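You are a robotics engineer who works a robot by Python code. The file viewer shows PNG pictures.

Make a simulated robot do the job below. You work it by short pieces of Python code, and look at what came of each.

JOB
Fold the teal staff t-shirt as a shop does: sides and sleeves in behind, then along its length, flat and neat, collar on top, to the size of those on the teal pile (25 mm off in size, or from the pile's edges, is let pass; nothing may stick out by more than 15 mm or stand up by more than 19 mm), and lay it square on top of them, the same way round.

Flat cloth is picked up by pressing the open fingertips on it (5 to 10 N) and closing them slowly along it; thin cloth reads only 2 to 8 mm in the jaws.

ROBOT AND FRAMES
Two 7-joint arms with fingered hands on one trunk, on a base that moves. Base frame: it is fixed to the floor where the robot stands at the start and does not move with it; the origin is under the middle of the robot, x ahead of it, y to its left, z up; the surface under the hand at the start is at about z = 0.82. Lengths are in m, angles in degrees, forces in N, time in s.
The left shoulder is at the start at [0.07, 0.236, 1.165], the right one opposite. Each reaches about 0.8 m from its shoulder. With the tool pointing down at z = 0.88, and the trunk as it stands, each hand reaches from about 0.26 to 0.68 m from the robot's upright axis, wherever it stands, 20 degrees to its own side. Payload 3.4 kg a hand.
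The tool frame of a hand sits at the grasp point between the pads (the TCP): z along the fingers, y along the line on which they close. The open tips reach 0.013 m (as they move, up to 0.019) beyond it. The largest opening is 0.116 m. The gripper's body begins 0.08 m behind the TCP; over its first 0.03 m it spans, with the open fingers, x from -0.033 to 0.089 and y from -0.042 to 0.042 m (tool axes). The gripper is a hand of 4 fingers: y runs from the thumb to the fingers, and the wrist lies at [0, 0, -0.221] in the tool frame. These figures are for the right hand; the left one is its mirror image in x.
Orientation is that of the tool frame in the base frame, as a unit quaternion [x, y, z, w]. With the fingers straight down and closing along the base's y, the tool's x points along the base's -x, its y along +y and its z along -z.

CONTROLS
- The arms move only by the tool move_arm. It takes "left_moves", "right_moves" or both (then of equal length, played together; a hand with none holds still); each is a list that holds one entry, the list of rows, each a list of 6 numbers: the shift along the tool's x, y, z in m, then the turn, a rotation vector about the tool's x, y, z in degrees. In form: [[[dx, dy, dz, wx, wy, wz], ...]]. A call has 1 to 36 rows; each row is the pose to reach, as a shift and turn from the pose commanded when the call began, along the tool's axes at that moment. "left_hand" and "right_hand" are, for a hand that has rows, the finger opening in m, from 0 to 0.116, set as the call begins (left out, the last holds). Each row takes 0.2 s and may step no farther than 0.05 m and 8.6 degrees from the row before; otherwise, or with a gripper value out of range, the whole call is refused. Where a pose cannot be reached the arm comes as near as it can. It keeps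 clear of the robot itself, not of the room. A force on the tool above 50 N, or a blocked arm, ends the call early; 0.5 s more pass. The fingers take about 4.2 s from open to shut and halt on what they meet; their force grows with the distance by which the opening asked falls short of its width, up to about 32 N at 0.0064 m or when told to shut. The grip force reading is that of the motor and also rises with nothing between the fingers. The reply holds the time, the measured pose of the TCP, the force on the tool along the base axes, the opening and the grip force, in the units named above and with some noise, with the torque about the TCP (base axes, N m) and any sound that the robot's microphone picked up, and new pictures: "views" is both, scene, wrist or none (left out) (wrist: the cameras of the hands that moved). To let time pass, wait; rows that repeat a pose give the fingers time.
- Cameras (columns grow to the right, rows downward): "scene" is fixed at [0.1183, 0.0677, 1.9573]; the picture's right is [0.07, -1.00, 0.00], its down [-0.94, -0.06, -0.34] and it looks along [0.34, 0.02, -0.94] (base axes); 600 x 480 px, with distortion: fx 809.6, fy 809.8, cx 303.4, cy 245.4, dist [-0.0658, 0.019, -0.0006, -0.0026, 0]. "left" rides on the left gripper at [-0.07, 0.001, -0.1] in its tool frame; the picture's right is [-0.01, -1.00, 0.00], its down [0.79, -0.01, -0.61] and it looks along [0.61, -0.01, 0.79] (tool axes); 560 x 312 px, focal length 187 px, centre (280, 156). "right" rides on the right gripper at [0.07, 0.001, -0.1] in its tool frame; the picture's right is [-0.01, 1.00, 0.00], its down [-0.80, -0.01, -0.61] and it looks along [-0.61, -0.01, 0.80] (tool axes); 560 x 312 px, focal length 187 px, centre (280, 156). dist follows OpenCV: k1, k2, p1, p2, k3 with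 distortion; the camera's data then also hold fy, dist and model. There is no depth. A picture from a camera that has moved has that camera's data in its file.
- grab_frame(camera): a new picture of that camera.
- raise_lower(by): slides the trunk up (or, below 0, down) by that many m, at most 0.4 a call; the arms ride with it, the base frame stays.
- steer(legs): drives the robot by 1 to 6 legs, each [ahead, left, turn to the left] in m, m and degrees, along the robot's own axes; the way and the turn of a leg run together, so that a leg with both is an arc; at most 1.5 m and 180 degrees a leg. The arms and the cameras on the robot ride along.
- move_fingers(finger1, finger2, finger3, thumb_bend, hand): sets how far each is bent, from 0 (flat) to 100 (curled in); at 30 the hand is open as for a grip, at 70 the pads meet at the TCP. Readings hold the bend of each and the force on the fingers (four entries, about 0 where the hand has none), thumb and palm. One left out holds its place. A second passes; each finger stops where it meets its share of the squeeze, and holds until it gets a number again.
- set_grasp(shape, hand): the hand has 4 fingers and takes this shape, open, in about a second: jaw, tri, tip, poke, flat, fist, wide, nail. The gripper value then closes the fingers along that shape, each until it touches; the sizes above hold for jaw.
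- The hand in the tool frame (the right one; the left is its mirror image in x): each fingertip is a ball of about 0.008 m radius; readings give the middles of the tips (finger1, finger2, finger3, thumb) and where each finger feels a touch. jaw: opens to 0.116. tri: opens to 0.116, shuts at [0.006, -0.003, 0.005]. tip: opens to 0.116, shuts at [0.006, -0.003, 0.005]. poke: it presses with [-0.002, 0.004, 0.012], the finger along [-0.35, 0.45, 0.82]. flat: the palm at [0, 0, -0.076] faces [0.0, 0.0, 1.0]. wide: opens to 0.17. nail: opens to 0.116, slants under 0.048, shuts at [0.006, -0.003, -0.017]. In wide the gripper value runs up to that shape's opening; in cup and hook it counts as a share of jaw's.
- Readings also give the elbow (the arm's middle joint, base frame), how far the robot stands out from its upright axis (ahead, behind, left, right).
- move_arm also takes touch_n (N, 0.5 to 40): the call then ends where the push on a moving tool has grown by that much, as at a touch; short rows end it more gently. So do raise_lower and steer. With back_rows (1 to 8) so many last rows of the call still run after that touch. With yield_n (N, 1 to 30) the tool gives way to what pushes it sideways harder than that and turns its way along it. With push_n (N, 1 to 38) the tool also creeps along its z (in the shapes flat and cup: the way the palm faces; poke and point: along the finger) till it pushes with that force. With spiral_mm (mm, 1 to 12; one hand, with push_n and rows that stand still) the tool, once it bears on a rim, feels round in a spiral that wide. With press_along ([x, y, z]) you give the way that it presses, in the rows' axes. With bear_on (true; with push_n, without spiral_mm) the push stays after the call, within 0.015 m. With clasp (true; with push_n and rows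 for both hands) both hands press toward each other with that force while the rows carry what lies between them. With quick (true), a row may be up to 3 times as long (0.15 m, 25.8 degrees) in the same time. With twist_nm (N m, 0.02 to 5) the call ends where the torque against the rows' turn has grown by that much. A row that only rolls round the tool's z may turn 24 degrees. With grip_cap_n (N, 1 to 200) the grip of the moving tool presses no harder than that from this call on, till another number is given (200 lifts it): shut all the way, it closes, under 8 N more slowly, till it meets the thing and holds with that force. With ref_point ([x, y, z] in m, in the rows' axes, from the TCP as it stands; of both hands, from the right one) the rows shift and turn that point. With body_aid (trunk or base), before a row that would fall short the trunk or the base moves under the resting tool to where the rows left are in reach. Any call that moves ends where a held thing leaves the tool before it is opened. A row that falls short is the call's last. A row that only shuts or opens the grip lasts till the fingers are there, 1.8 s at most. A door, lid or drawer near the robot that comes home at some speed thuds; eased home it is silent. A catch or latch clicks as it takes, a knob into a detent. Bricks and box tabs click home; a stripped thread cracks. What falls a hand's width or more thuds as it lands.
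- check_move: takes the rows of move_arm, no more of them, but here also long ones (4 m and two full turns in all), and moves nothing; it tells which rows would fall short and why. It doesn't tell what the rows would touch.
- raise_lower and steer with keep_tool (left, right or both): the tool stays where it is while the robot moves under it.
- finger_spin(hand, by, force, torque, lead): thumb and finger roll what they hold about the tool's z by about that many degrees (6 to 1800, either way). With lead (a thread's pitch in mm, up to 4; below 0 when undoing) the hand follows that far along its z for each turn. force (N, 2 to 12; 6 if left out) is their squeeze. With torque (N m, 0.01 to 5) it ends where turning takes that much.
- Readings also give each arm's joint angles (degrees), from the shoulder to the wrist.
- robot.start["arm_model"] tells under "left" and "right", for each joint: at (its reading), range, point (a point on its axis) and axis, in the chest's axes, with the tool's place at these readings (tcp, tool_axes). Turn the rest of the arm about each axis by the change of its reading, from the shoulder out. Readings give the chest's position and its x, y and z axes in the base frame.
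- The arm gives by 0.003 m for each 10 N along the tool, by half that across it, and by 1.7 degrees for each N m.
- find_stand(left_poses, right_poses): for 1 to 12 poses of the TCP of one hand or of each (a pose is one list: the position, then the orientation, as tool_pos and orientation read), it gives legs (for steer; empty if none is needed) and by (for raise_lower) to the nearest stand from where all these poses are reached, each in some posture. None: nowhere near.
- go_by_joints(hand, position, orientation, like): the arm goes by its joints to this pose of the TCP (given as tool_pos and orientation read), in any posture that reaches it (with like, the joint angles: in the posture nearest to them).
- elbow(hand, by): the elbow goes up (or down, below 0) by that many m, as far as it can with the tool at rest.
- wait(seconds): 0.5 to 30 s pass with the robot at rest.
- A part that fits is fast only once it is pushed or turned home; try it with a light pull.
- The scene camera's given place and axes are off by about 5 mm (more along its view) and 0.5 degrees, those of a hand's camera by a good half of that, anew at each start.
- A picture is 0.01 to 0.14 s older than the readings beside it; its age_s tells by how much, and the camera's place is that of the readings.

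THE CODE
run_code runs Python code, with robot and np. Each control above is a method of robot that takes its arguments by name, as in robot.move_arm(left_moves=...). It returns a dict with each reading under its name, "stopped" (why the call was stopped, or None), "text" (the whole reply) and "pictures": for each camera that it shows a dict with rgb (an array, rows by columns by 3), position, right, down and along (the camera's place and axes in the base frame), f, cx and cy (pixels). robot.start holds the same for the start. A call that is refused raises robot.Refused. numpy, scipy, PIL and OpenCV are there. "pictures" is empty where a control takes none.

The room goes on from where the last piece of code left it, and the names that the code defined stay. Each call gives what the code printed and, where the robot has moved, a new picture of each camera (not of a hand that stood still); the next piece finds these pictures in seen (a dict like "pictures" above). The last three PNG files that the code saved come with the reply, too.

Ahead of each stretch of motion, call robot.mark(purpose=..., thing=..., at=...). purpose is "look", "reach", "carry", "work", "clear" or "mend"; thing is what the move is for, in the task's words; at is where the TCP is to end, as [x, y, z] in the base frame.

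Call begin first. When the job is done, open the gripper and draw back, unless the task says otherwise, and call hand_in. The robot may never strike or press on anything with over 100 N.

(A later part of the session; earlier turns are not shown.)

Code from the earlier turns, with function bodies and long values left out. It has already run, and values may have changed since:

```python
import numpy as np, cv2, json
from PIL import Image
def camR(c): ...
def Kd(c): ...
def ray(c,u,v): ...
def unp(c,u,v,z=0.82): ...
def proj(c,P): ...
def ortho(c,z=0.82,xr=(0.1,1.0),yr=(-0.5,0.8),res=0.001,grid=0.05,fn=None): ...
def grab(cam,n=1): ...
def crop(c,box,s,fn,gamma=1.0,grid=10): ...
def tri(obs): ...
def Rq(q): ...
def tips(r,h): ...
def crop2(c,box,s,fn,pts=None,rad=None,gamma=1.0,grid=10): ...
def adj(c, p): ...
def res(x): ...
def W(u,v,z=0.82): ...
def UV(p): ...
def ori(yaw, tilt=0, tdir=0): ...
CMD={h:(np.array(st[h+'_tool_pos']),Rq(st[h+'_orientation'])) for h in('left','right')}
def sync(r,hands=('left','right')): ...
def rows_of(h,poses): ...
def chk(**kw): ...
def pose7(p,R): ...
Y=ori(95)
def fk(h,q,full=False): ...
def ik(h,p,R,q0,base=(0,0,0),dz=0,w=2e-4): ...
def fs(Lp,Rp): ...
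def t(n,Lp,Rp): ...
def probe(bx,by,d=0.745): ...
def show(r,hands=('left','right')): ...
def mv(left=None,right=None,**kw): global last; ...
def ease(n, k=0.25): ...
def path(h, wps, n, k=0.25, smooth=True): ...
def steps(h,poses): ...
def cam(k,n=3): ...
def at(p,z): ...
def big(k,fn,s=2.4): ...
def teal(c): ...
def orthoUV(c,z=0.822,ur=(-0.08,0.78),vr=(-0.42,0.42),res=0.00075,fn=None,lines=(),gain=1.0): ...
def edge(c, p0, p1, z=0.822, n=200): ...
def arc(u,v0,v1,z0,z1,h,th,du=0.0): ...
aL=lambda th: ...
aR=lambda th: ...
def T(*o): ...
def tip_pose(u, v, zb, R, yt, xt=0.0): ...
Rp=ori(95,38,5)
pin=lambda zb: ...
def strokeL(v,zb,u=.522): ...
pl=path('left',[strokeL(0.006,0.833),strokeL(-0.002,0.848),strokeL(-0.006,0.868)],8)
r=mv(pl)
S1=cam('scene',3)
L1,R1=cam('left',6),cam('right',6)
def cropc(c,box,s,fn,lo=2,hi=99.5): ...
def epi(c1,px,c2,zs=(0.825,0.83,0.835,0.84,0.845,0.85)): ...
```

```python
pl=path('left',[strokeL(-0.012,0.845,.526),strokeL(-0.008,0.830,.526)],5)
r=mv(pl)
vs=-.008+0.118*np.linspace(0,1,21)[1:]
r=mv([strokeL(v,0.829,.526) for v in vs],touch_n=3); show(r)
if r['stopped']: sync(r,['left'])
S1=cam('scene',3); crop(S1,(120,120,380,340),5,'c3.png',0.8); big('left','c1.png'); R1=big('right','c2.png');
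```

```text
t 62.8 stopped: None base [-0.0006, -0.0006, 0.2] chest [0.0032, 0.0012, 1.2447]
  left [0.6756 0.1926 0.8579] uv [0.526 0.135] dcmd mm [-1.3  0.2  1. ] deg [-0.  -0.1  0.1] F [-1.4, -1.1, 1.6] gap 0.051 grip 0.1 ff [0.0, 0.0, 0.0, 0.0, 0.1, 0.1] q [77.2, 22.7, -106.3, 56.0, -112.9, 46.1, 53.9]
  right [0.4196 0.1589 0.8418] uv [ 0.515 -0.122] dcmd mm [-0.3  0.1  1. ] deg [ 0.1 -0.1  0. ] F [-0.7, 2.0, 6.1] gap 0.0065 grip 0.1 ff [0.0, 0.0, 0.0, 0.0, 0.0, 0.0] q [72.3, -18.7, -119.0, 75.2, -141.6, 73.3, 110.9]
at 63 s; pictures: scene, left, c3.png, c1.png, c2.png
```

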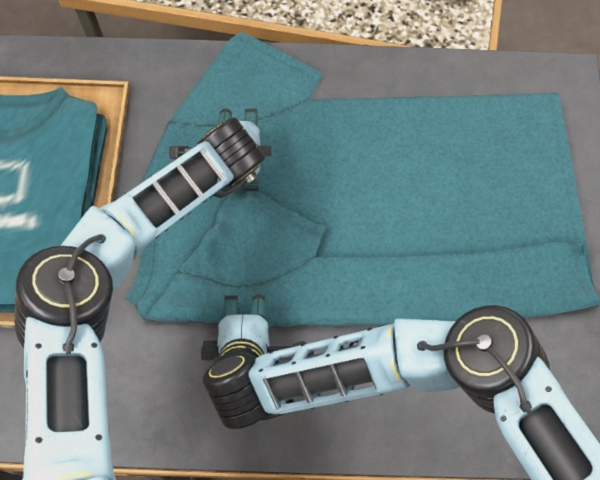

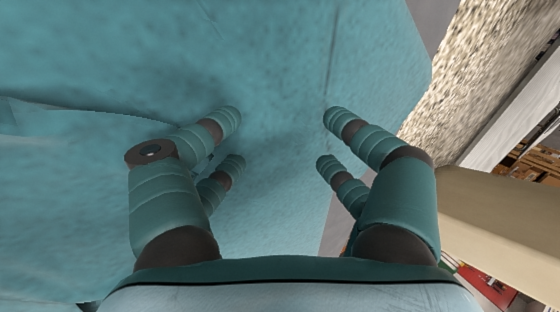

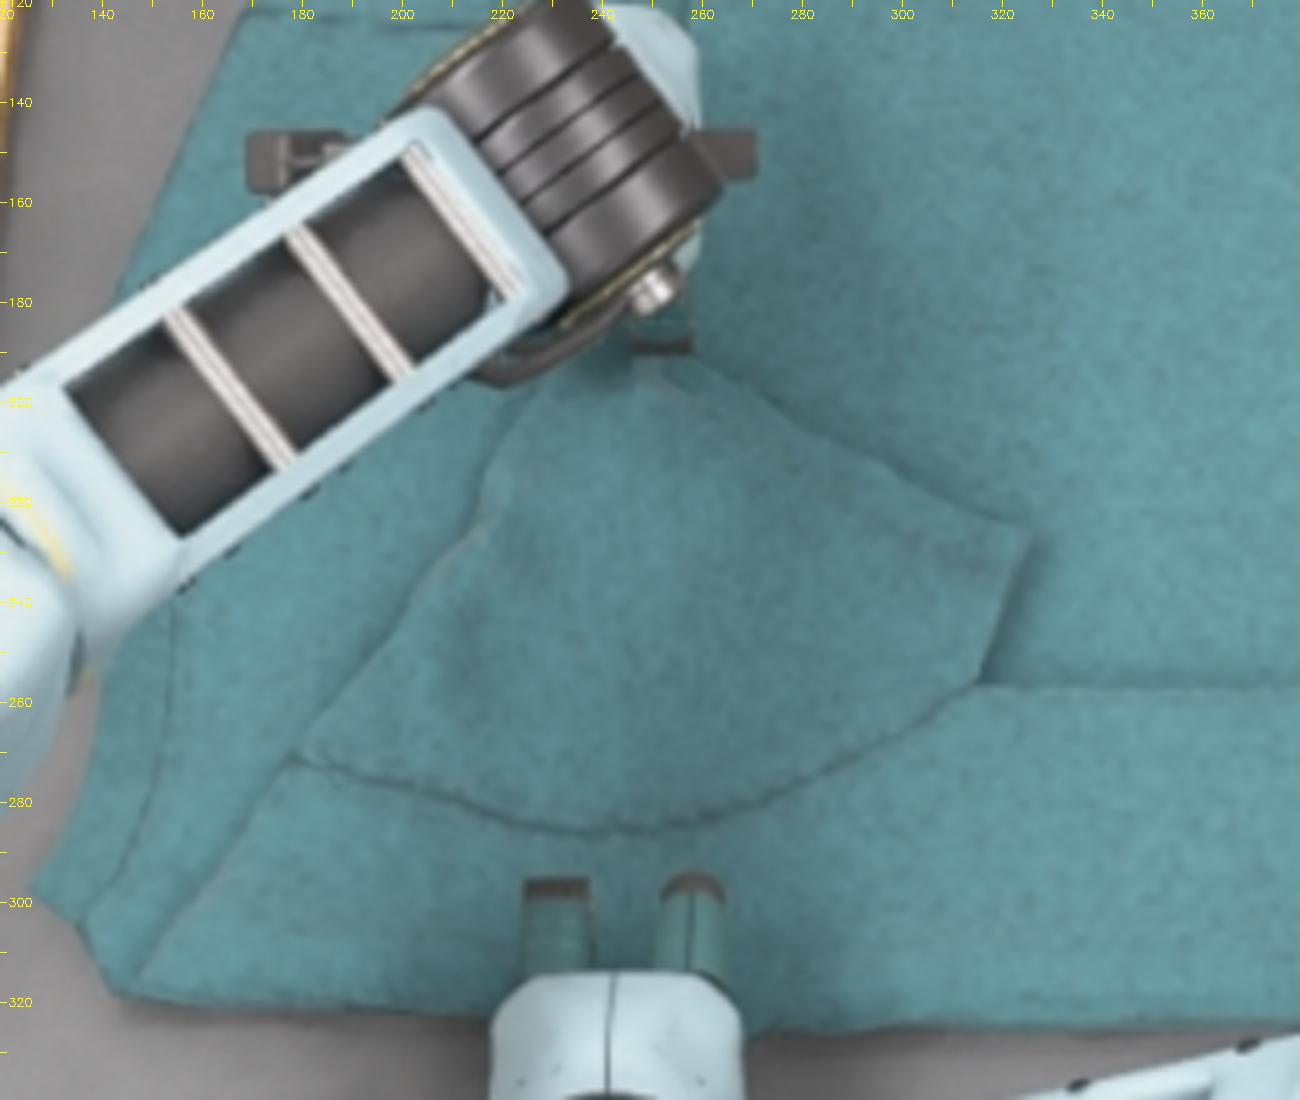

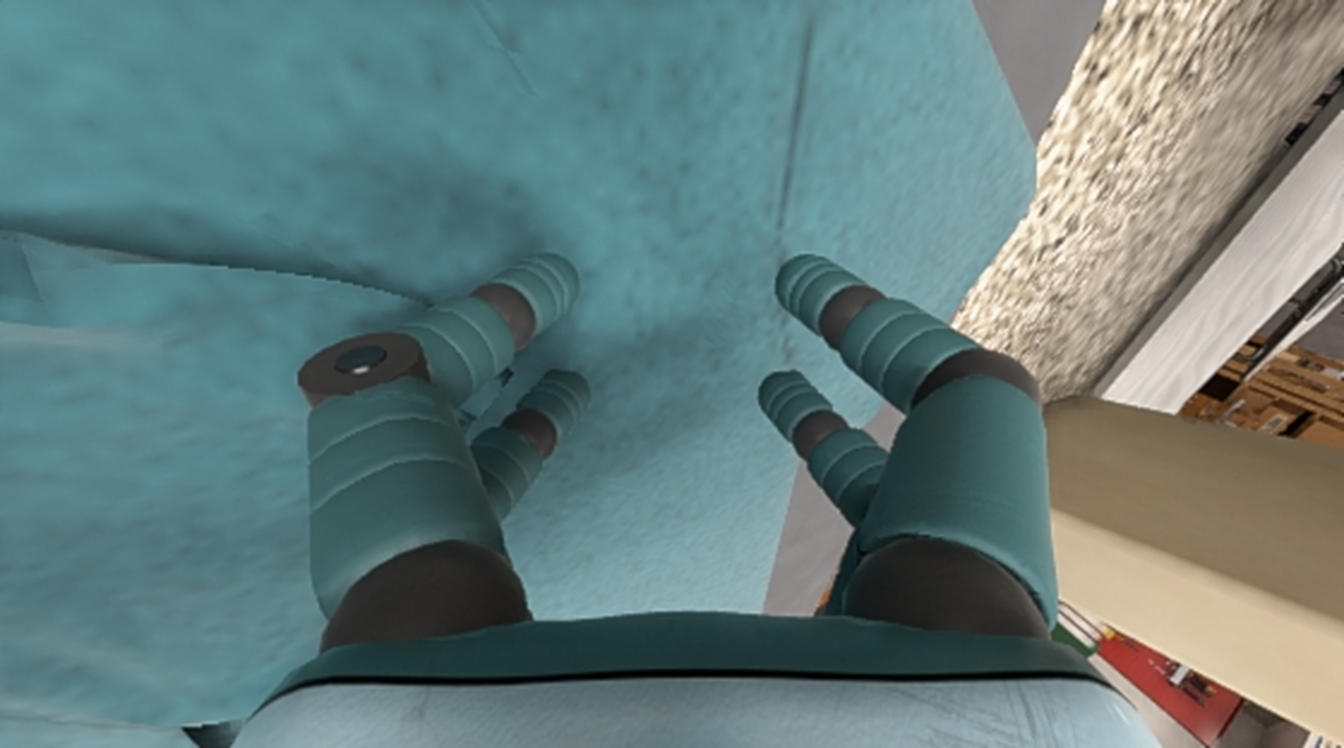

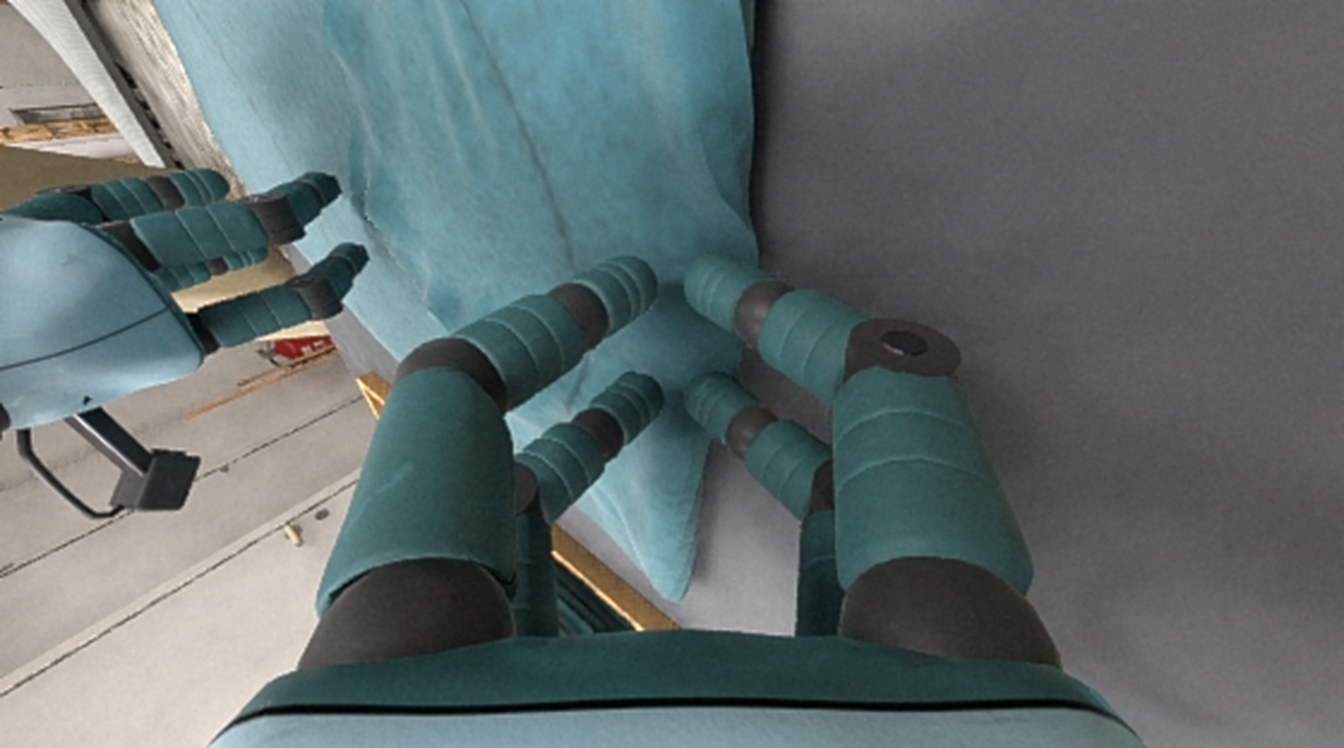

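```python
n=22
pr=path('right',[(CMD['right'][0]+[0,0,0.03],Rp),(W(.42,-.115,0.895),ori(95,28,5)),(W(.2,-.09,0.89),ori(95,5,5)),(W(.12,-.086,0.858),Y)],n,0.15)
pl=path('left',[(CMD['left'][0]+[0,0,0.03],CMD['left'][1]),(W(.54,.03,0.90),ori(95,15,5)),(W(.55,-.08,0.885),ori(95,2,5)),(W(.55,-.104,0.858),Y)],n,0.3)
print(steps('left',pl),steps('right',pr))
robot.mark(purpose='reach',thing='near fold of the teal t-shirt, to slide the shirt closer',at=list(map(float,W(.55,-.104,0.838))))
r=mv(pl,pr,left_hand=0.02,right_hand=0.02); show(r)
S1=cam('scene',3); orthoUV(S1,fn='c3.png',vr=(-0.25,0.40)); big('left','c1.png'); R1=big('right','c2.png');
print([edge(S1,(u,-0.19),(u,-0.07),0.825)[1] for u in (0.03,0.1,0.2,0.3,0.38,0.5,0.6,0.65)])
print([edge(S1,(u,0.28),(u,0.2))[1] for u in (0.03,0.1,0.2,0.3,0.38)])
```

```text
(np.float64(0.023), np.float64(2.1)) (np.float64(0.029), np.float64(2.3))
t 68.2 stopped: None base [-0.0006, -0.0006, 0.2] chest [0.0037, -0.0001, 1.2444]
  left [0.4343 0.1944 0.8582] uv [ 0.549 -0.105] dcmd mm [-0.7 -0.9  0.2] deg [ 0.2 -0.2  0.1] F [0.4, -0.5, 0.4] gap 0.0197 grip 0.1 ff [0.0, 0.1, 0.0, 0.0, 0.0, 0.1] q [82.6, 47.6, -110.6, 104.8, -102.7, 66.4, 65.9]
  right [ 0.4895 -0.2319  0.8566] uv [ 0.12  -0.087] dcmd mm [-0.9 -0.4 -1.4] deg [ 0.4 -0.4 -0.1] F [-0.3, 0.4, 0.1] gap 0.02 grip 0.0 ff [0.0, 0.0, 0.0, 0.1, 0.1, 0.0] q [85.0, 45.5, -112.7, 90.8, -94.4, 63.2, 42.2]
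[np.float64(-0.1146), np.float64(-0.1255), np.float64(-0.1291), np.float64(-0.1327), np.float64(-0.1351), np.float64(-0.1406), np.float64(-0.1315), np.float64(-0.1267)]
[np.float64(0.2511), np.float64(0.2486), np.float64(0.2454), np.float64(0.243), np.float64(0.2414)]
at 68 s; pictures: scene, right, left, c3.png, c1.png, c2.png
```

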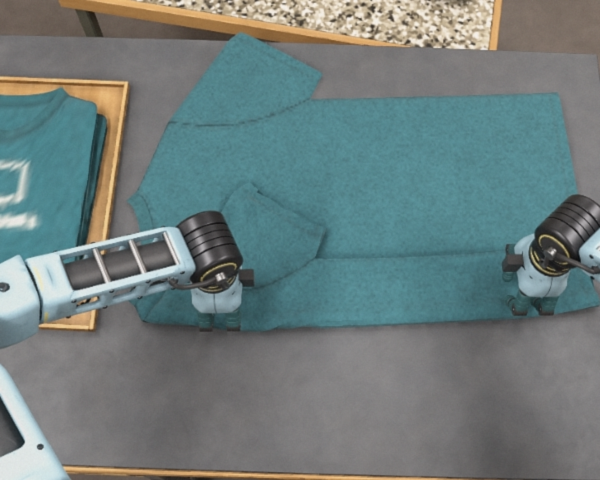

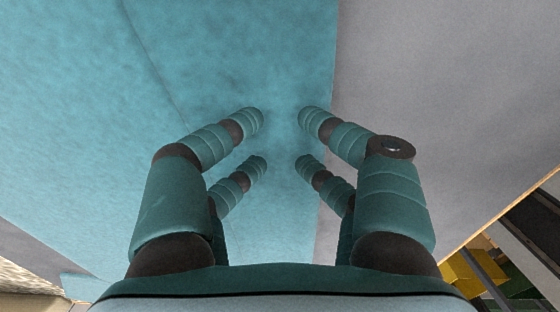

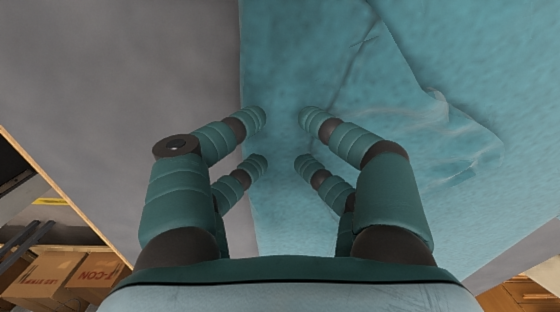

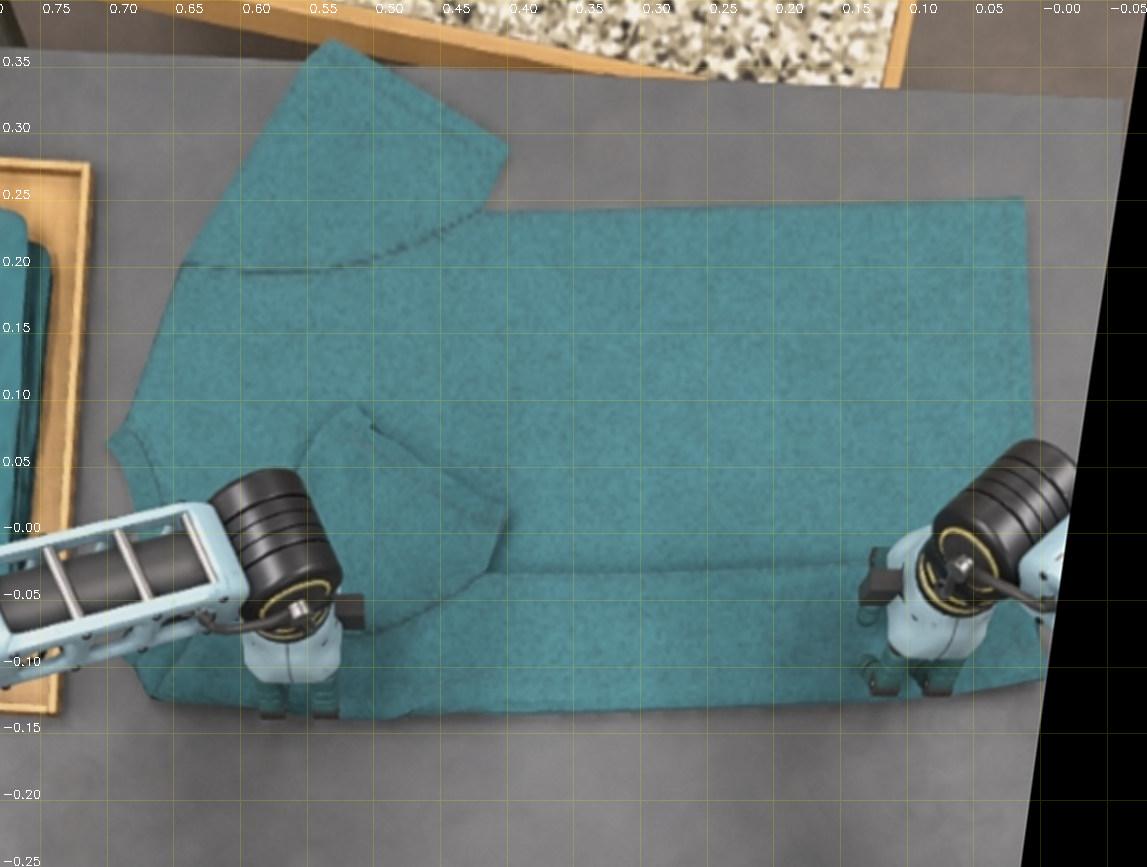

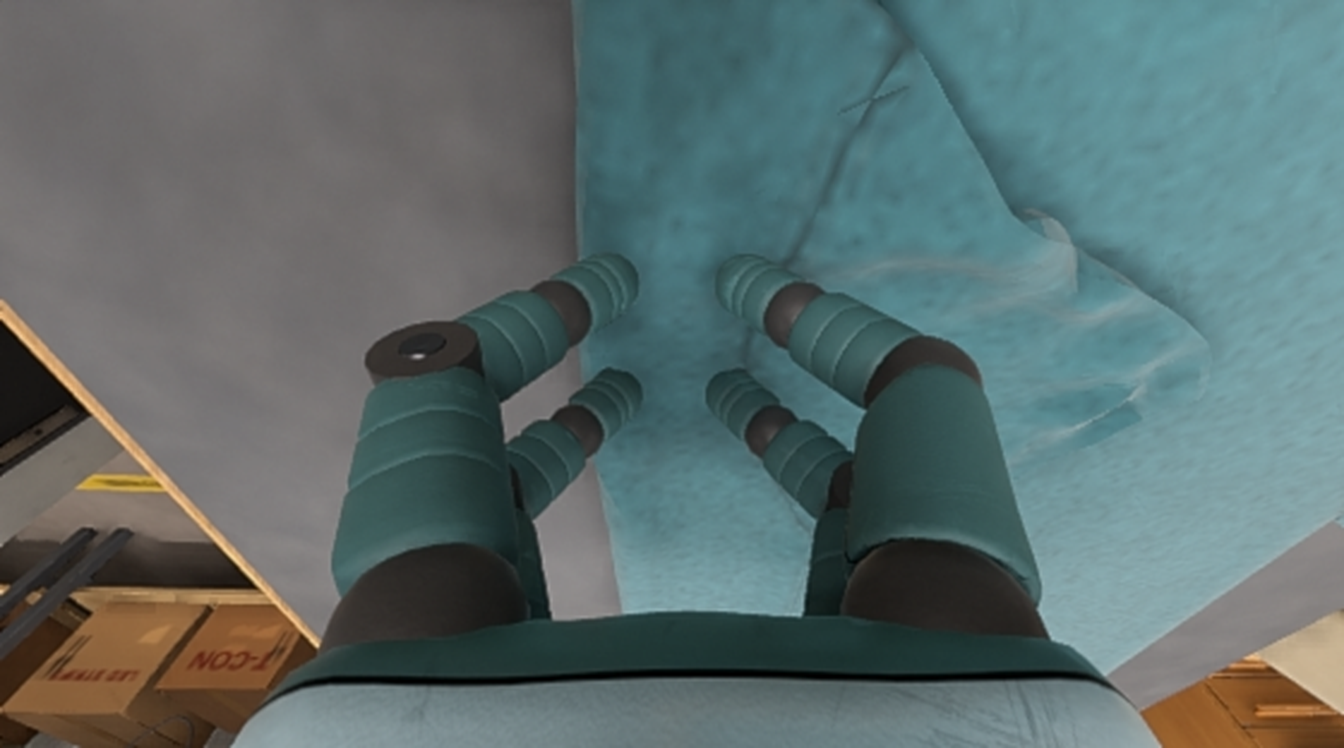

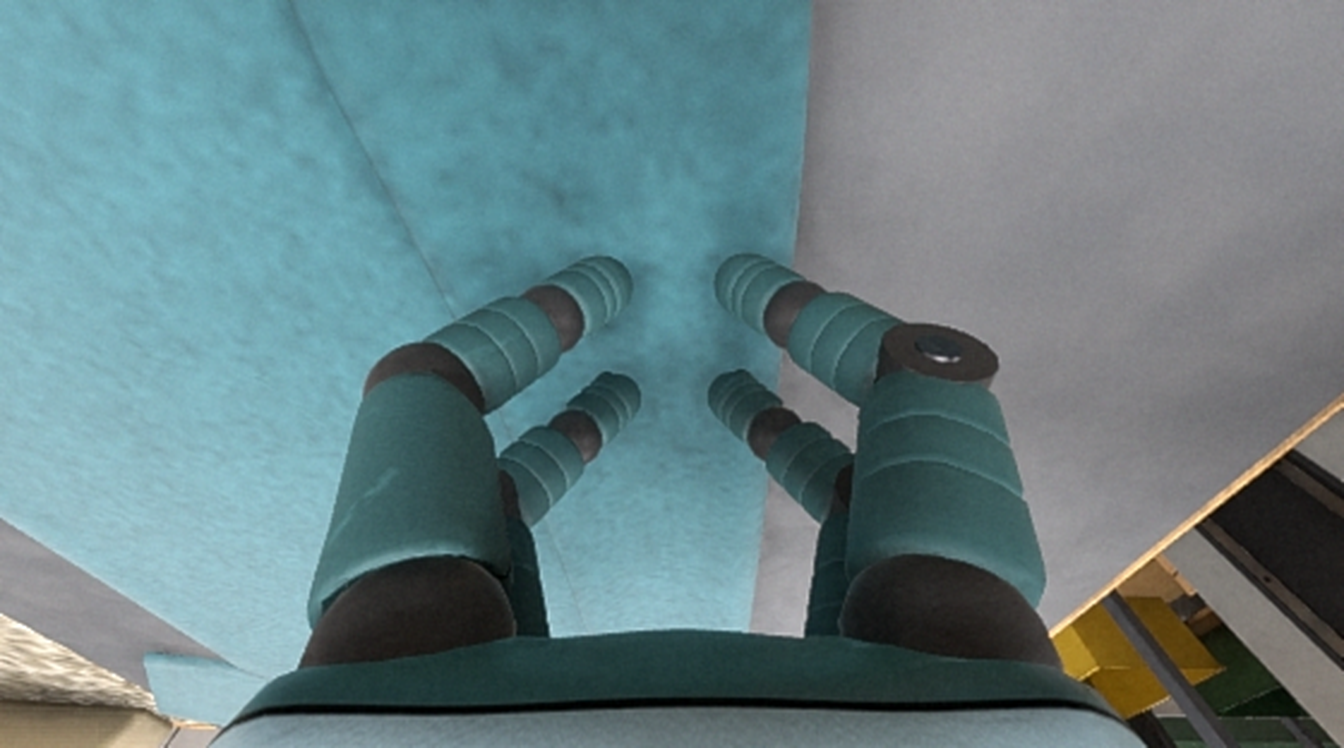

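```python
gl,gr=W(.55,-.104),W(.085,-.092)
s=[0.35,0.7,0.9,1,1,1,1,1]; zs=[0.853,0.848,0.844,0.841,0.839,0.8375,0.836,0.835]
p0=CMD['right'][0]
r=mv([(at(gl,z),Y) for z in zs],[(at(p0+(gr-p0)*a,z),Y) for a,z in zip(s,zs)],touch_n=3); show(r)
zl,zr=r['left_tool_pos'][2],r['right_tool_pos'][2]
CMD['left']=(at(gl,zl),Y); CMD['right']=(at(gr,zr),Y)
robot.mark(purpose='work',thing='slide the teal t-shirt closer and pull it smooth',at=list(map(float,W(.55,-.236,0.837))))
s=np.r_[0,0,ease(16,0.25)]
r=mv([(W(.55,-.104-0.132*a,zl),Y) for a in s],[(W(.085,-.092-0.146*a,zr),Y) for a in s],push_n=3); show(r)
S1=cam('scene',3); orthoUV(S1,fn='c3.png',vr=(-0.38,0.32))
print([edge(S1,(u,-0.32),(u,-0.2),0.825)[1] for u in (0.0,0.03,0.1,0.2,0.3,0.38,0.5,0.6,0.65)])
print([edge(S1,(u,0.18),(u,0.06))[1] for u in (0.03,0.1,0.2,0.3,0.38)])
```

```text
t 70.8 stopped: stopped in row 7 (right hand): the force on the tool changed by as much as was asked; the commanded pose now lies on the row's line, as far along as the tool got base [-0.0006, -0.0006, 0.2] chest [0.0035, -0.0, 1.2444]
  left [0.4341 0.1942 0.8397] uv [ 0.549 -0.105] dcmd mm [-0.9 -1.1  4.7] deg [ 0.2 -0.2  0.1] F [-0.2, 0.0, 0.8] gap 0.02 grip 0.0 ff [0.0, 0.1, 0.0, 0.1, 0.1, 0.0] q [80.4, 46.4, -111.1, 102.6, -104.2, 64.5, 65.9]
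  right [ 0.4869 -0.2665  0.8388] uv [ 0.085 -0.093] dcmd mm [-0.5  0.3  3.8] deg [ 0.4 -0.4 -0.1] F [-0.7, 0.9, 1.8] gap 0.02 grip 0.0 ff [0.0, 0.0, 0.0, 0.0, 0.0, 0.1] q [82.9, 49.0, -113.1, 88.9, -94.7, 60.8, 37.2]
t 75.0 stopped: None base [-0.0006, -0.0006, 0.2] chest [0.0023, -0.0003, 1.2445]
  left [0.3021 0.183  0.8373] uv [ 0.549 -0.237] dcmd mm [-1.4 -0.8 -2.4] deg [ 0.2 -0.2  0.1] F [1.1, -1.0, 4.2] gap 0.0189 grip 0.1 ff [0.0, 0.1, 0.0, 0.1, 0.0, 0.0] q [75.6, 56.6, -115.8, 129.4, -122.5, 67.6, 86.5]
  right [ 0.3415 -0.279   0.8377] uv [ 0.086 -0.238] dcmd mm [-0.5  0.6 -1.1] deg [ 0.4 -0.2 -0.2] F [2.0, 0.3, 3.9] gap 0.02 grip 0.0 ff [0.0, 0.1, 0.0, 0.1, 0.1, 0.0] q [81.4, 71.5, -118.3, 122.4, -114.1, 61.1, 53.0]
[np.float64(-0.32), np.float64(-0.32), np.float64(-0.2742), np.float64(-0.2675), np.float64(-0.2669), np.float64(-0.2663), np.float64(-0.2669), np.float64(-0.2669), np.float64(-0.2573)]
[np.float64(0.1167), np.float64(0.1167), np.float64(0.1173), np.float64(0.1173), np.float64(0.1167)]
at 75 s; pictures: scene, right, left, c3.png
```

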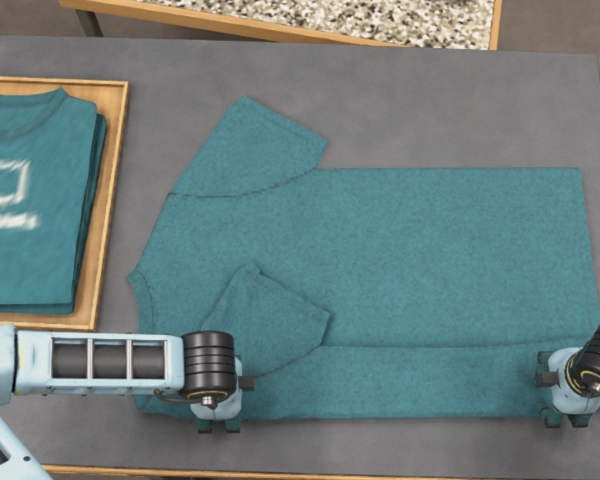

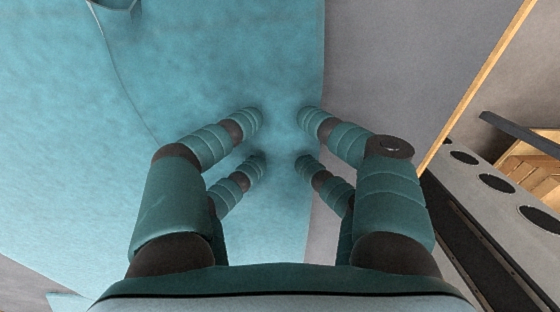

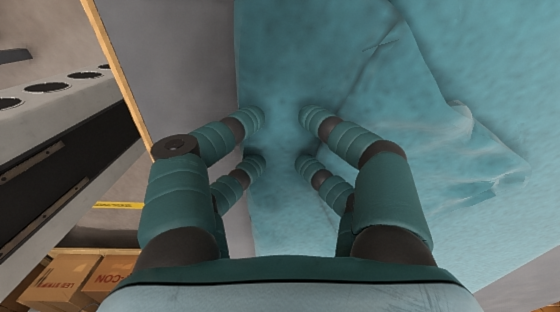

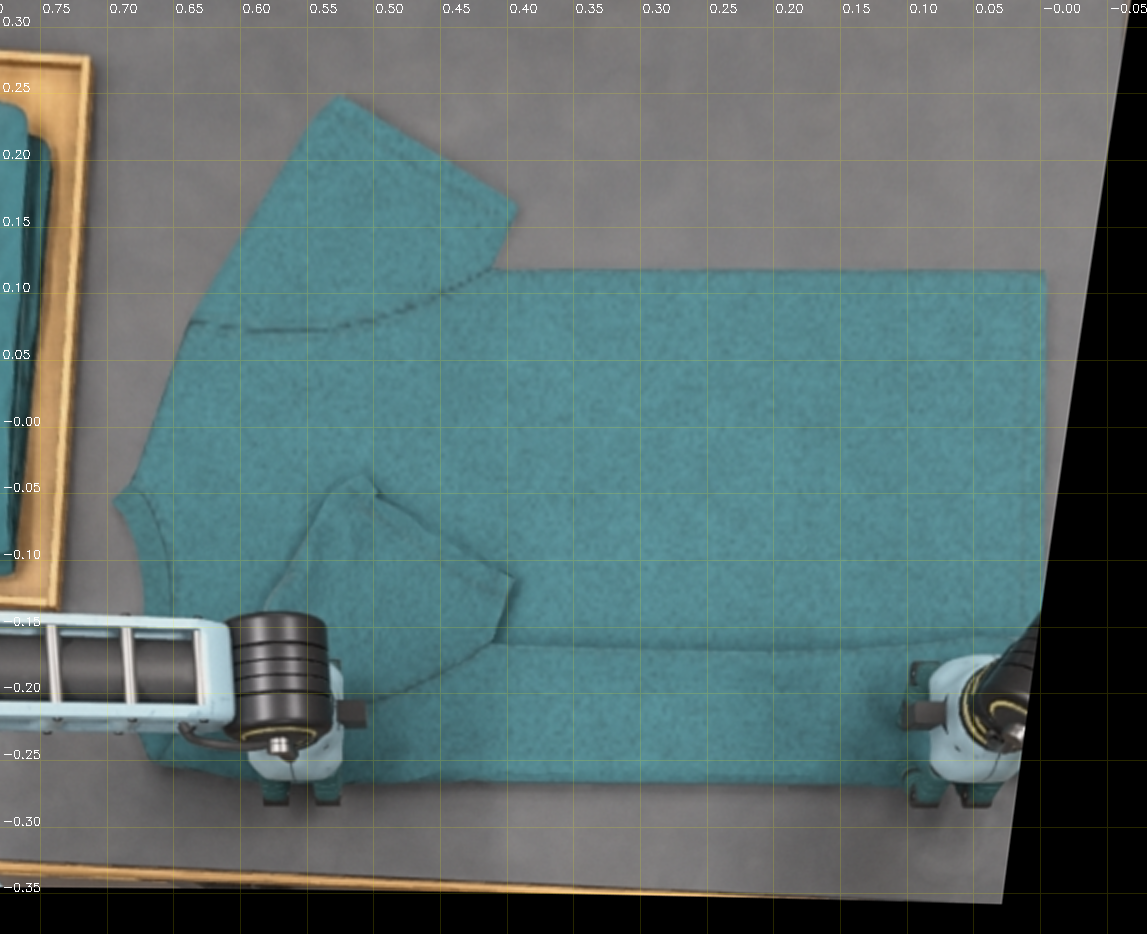

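```python
CMD['left']=(at(CMD['left'][0],0.837),Y); CMD['right']=(at(CMD['right'][0],0.8375),Y)
YL=ori(62.5); gl,gr=W(.511,.2175),W(.026,.098)
robot.mark(purpose='reach',thing='far sleeve and far hem corner of the teal t-shirt',at=list(map(float,at(gl,0.835))))
pl=path('left',[(W(.55,-.236,0.862),Y),(W(.545,-.18,0.895),ori(90))],7); pr=path('right',[(W(.085,-.238,0.862),Y),(W(.06,-.21,0.895),Y)],7)
r=mv(pl,pr); show(r)
R1=cam('right',3); cropc(R1,(130,0,400,200),4,'c1.png')
r=robot.steer(legs=[[0.17,0,0]]); sync(r); show(r); print(r['text'].split('\n')[-3:])
S1=cam('scene',3); orthoUV(S1,fn='c3.png',vr=(-0.38,0.32))
pl=path('left',[(W(.515,.17,0.89),YL),(at(gl,0.858),YL)],14); pr=path('right',[(W(.03,.07,0.885),Y),(at(gr,0.858),Y)],14)
chk(left=pl+[(at(gl,0.834),YL)],right=pr+[(at(gr,0.834),Y)]);
```

```text
t 77.3 stopped: None base [-0.0006, -0.0006, 0.2] chest [0.0025, -0.0004, 1.2444]
  left [0.3584 0.1831 0.8952] uv [ 0.544 -0.181] dcmd mm [-1.3 -0.6  0.2] deg [-0.  -0.2  0. ] F [-0.5, 0.1, -0.2] gap 0.0205 grip 0.0 ff [0.0, 0.0, 0.0, 0.0, 0.0, 0.0] q [82.9, 56.5, -108.1, 125.4, -108.0, 72.9, 72.3]
  right [ 0.3707 -0.3019  0.8942] uv [ 0.06  -0.211] dcmd mm [-1.4  0.1 -0.8] deg [ 0.4 -0.1 -0.1] F [-0.4, 0.4, 0.0] gap 0.0205 grip 0.1 ff [0.0, 0.1, 0.1, 0.0, 0.0, 0.0] q [87.4, 76.2, -112.3, 121.9, -104.2, 69.1, 43.6]
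t 79.4 stopped: None base [0.1682, -0.0039, 0.1] chest [0.1711, -0.0004, 1.2444]
  left [0.5266 0.1831 0.8941] uv [ 0.53  -0.014] dcmd mm [0. 0. 0.] deg [0. 0. 0.] F [-0.6, -0.1, -0.4] gap 0.0205 grip 0.1 ff [0.0, 0.1, 0.0, 0.0, 0.0, 0.0] q [82.8, 56.3, -108.1, 125.2, -108.1, 72.9, 72.4]
  right [ 0.5394 -0.3012  0.8933] uv [ 0.046 -0.043] dcmd mm [0. 0. 0.] deg [0. 0. 0.] F [-0.7, -0.1, 0.1] gap 0.0205 grip 0.0 ff [0.0, 0.0, 0.0, 0.0, 0.0, 0.1] q [87.4, 76.1, -112.3, 121.8, -104.2, 69.1, 43.6]
['stands out: [0.43, 0.26, 0.52, 0.56]', 'chest position: [0.1711, -0.0004, 1.2444]', 'chest axes: [[1.0, 0.0014, -0.0034], [-0.0014, 1.0, 0.0004], [0.0034, -0.0004, 1.0]]']
every row is in reach
left fingertips at the last pose, as now bent (base frame): [[0.751, 0.211, 0.829], [0.733, 0.177, 0.829], [0.765, 0.16, 0.83], [0.782, 0.193, 0.831]]
right fingertips at the last pose, as now bent (base frame): [[0.665, -0.329, 0.83], [0.661, -0.291, 0.83], [0.697, -0.288, 0.831], [0.701, -0.325, 0.83]]
at 79 s; pictures: scene, right, left, c1.png, c3.png
```

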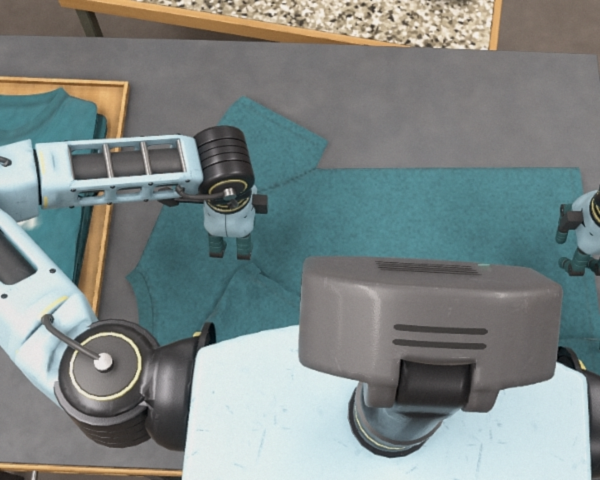

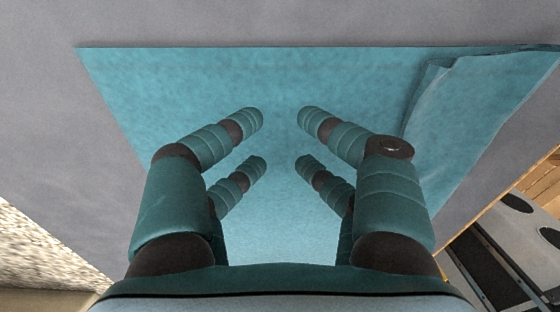

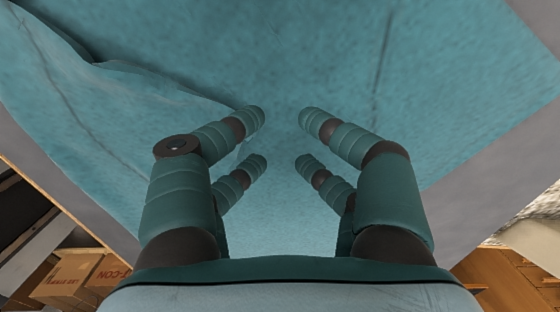

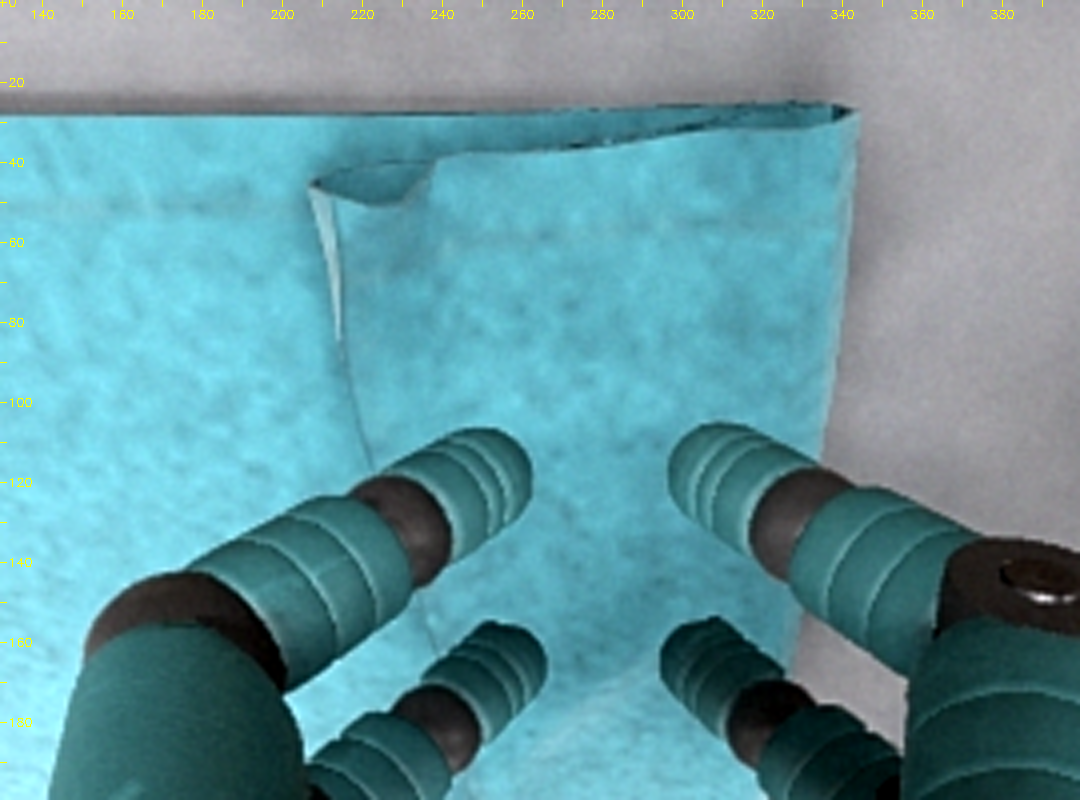

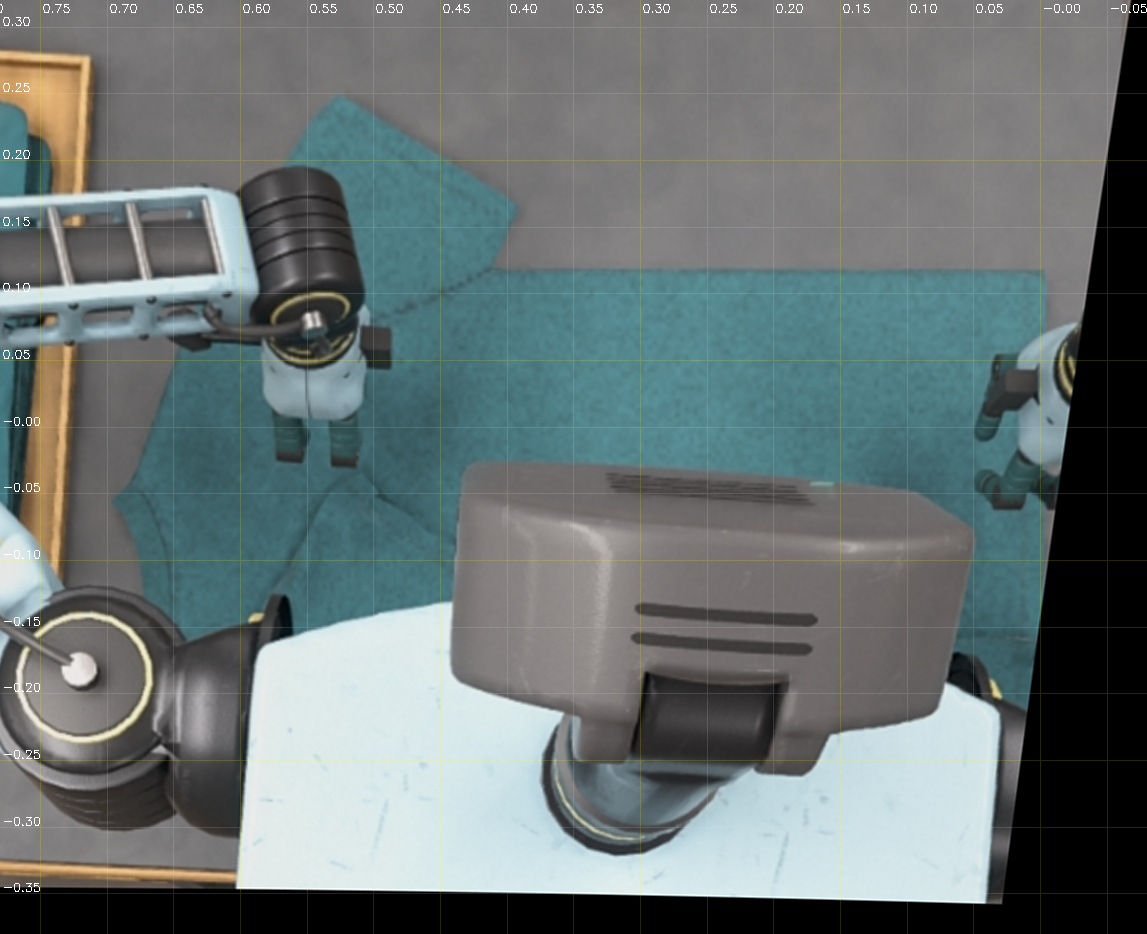

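```python
r=mv(pl,pr); show(r)
L1,R1=cam('left',3),cam('right',3)
def overlay(c,r,h,z,fn,s=2.4):
    P=tips(r,h); P[:,2]=z
    im=cv2.resize(c['rgb'],None,fx=s,fy=s,interpolation=cv2.INTER_CUBIC)
    for uv in proj(c,P): cv2.drawMarker(im,(int((uv[0]+.5)*s),int((uv[1]+.5)*s)),(255,0,0),cv2.MARKER_CROSS,12,1)
    Image.fromarray(im).save(fn)
overlay(L1,r,'left',0.822,'c1.png'); overlay(R1,r,'right',0.822,'c2.png')
```

```text
t 82.7 stopped: None base [0.1683, -0.0039, 0.1] chest [0.1713, -0.0006, 1.2437]
  left [0.7575 0.1837 0.8581] uv [0.51  0.216] dcmd mm [-1.1 -0.8  0.1] deg [ 0.   0.2 -0.1] F [-0.2, 0.0, 0.0] gap 0.0205 grip 0.2 ff [0.0, 0.0, 0.1, 0.0, 0.0, 0.1] q [76.9, 21.1, -99.6, 51.3, -90.8, 71.3, 3.7]
  right [ 0.6811 -0.3095  0.8587] uv [0.026 0.097] dcmd mm [-0.8 -0.4  0.7] deg [ 0.  -0.3 -0.1] F [-0.5, 0.3, 0.6] gap 0.0205 grip 0.0 ff [0.0, 0.0, 0.0, 0.0, 0.1, 0.0] q [82.7, 51.0, -108.7, 82.0, -91.7, 64.8, 27.3]
at 83 s; pictures: scene, right, left, c1.png, c2.png
```

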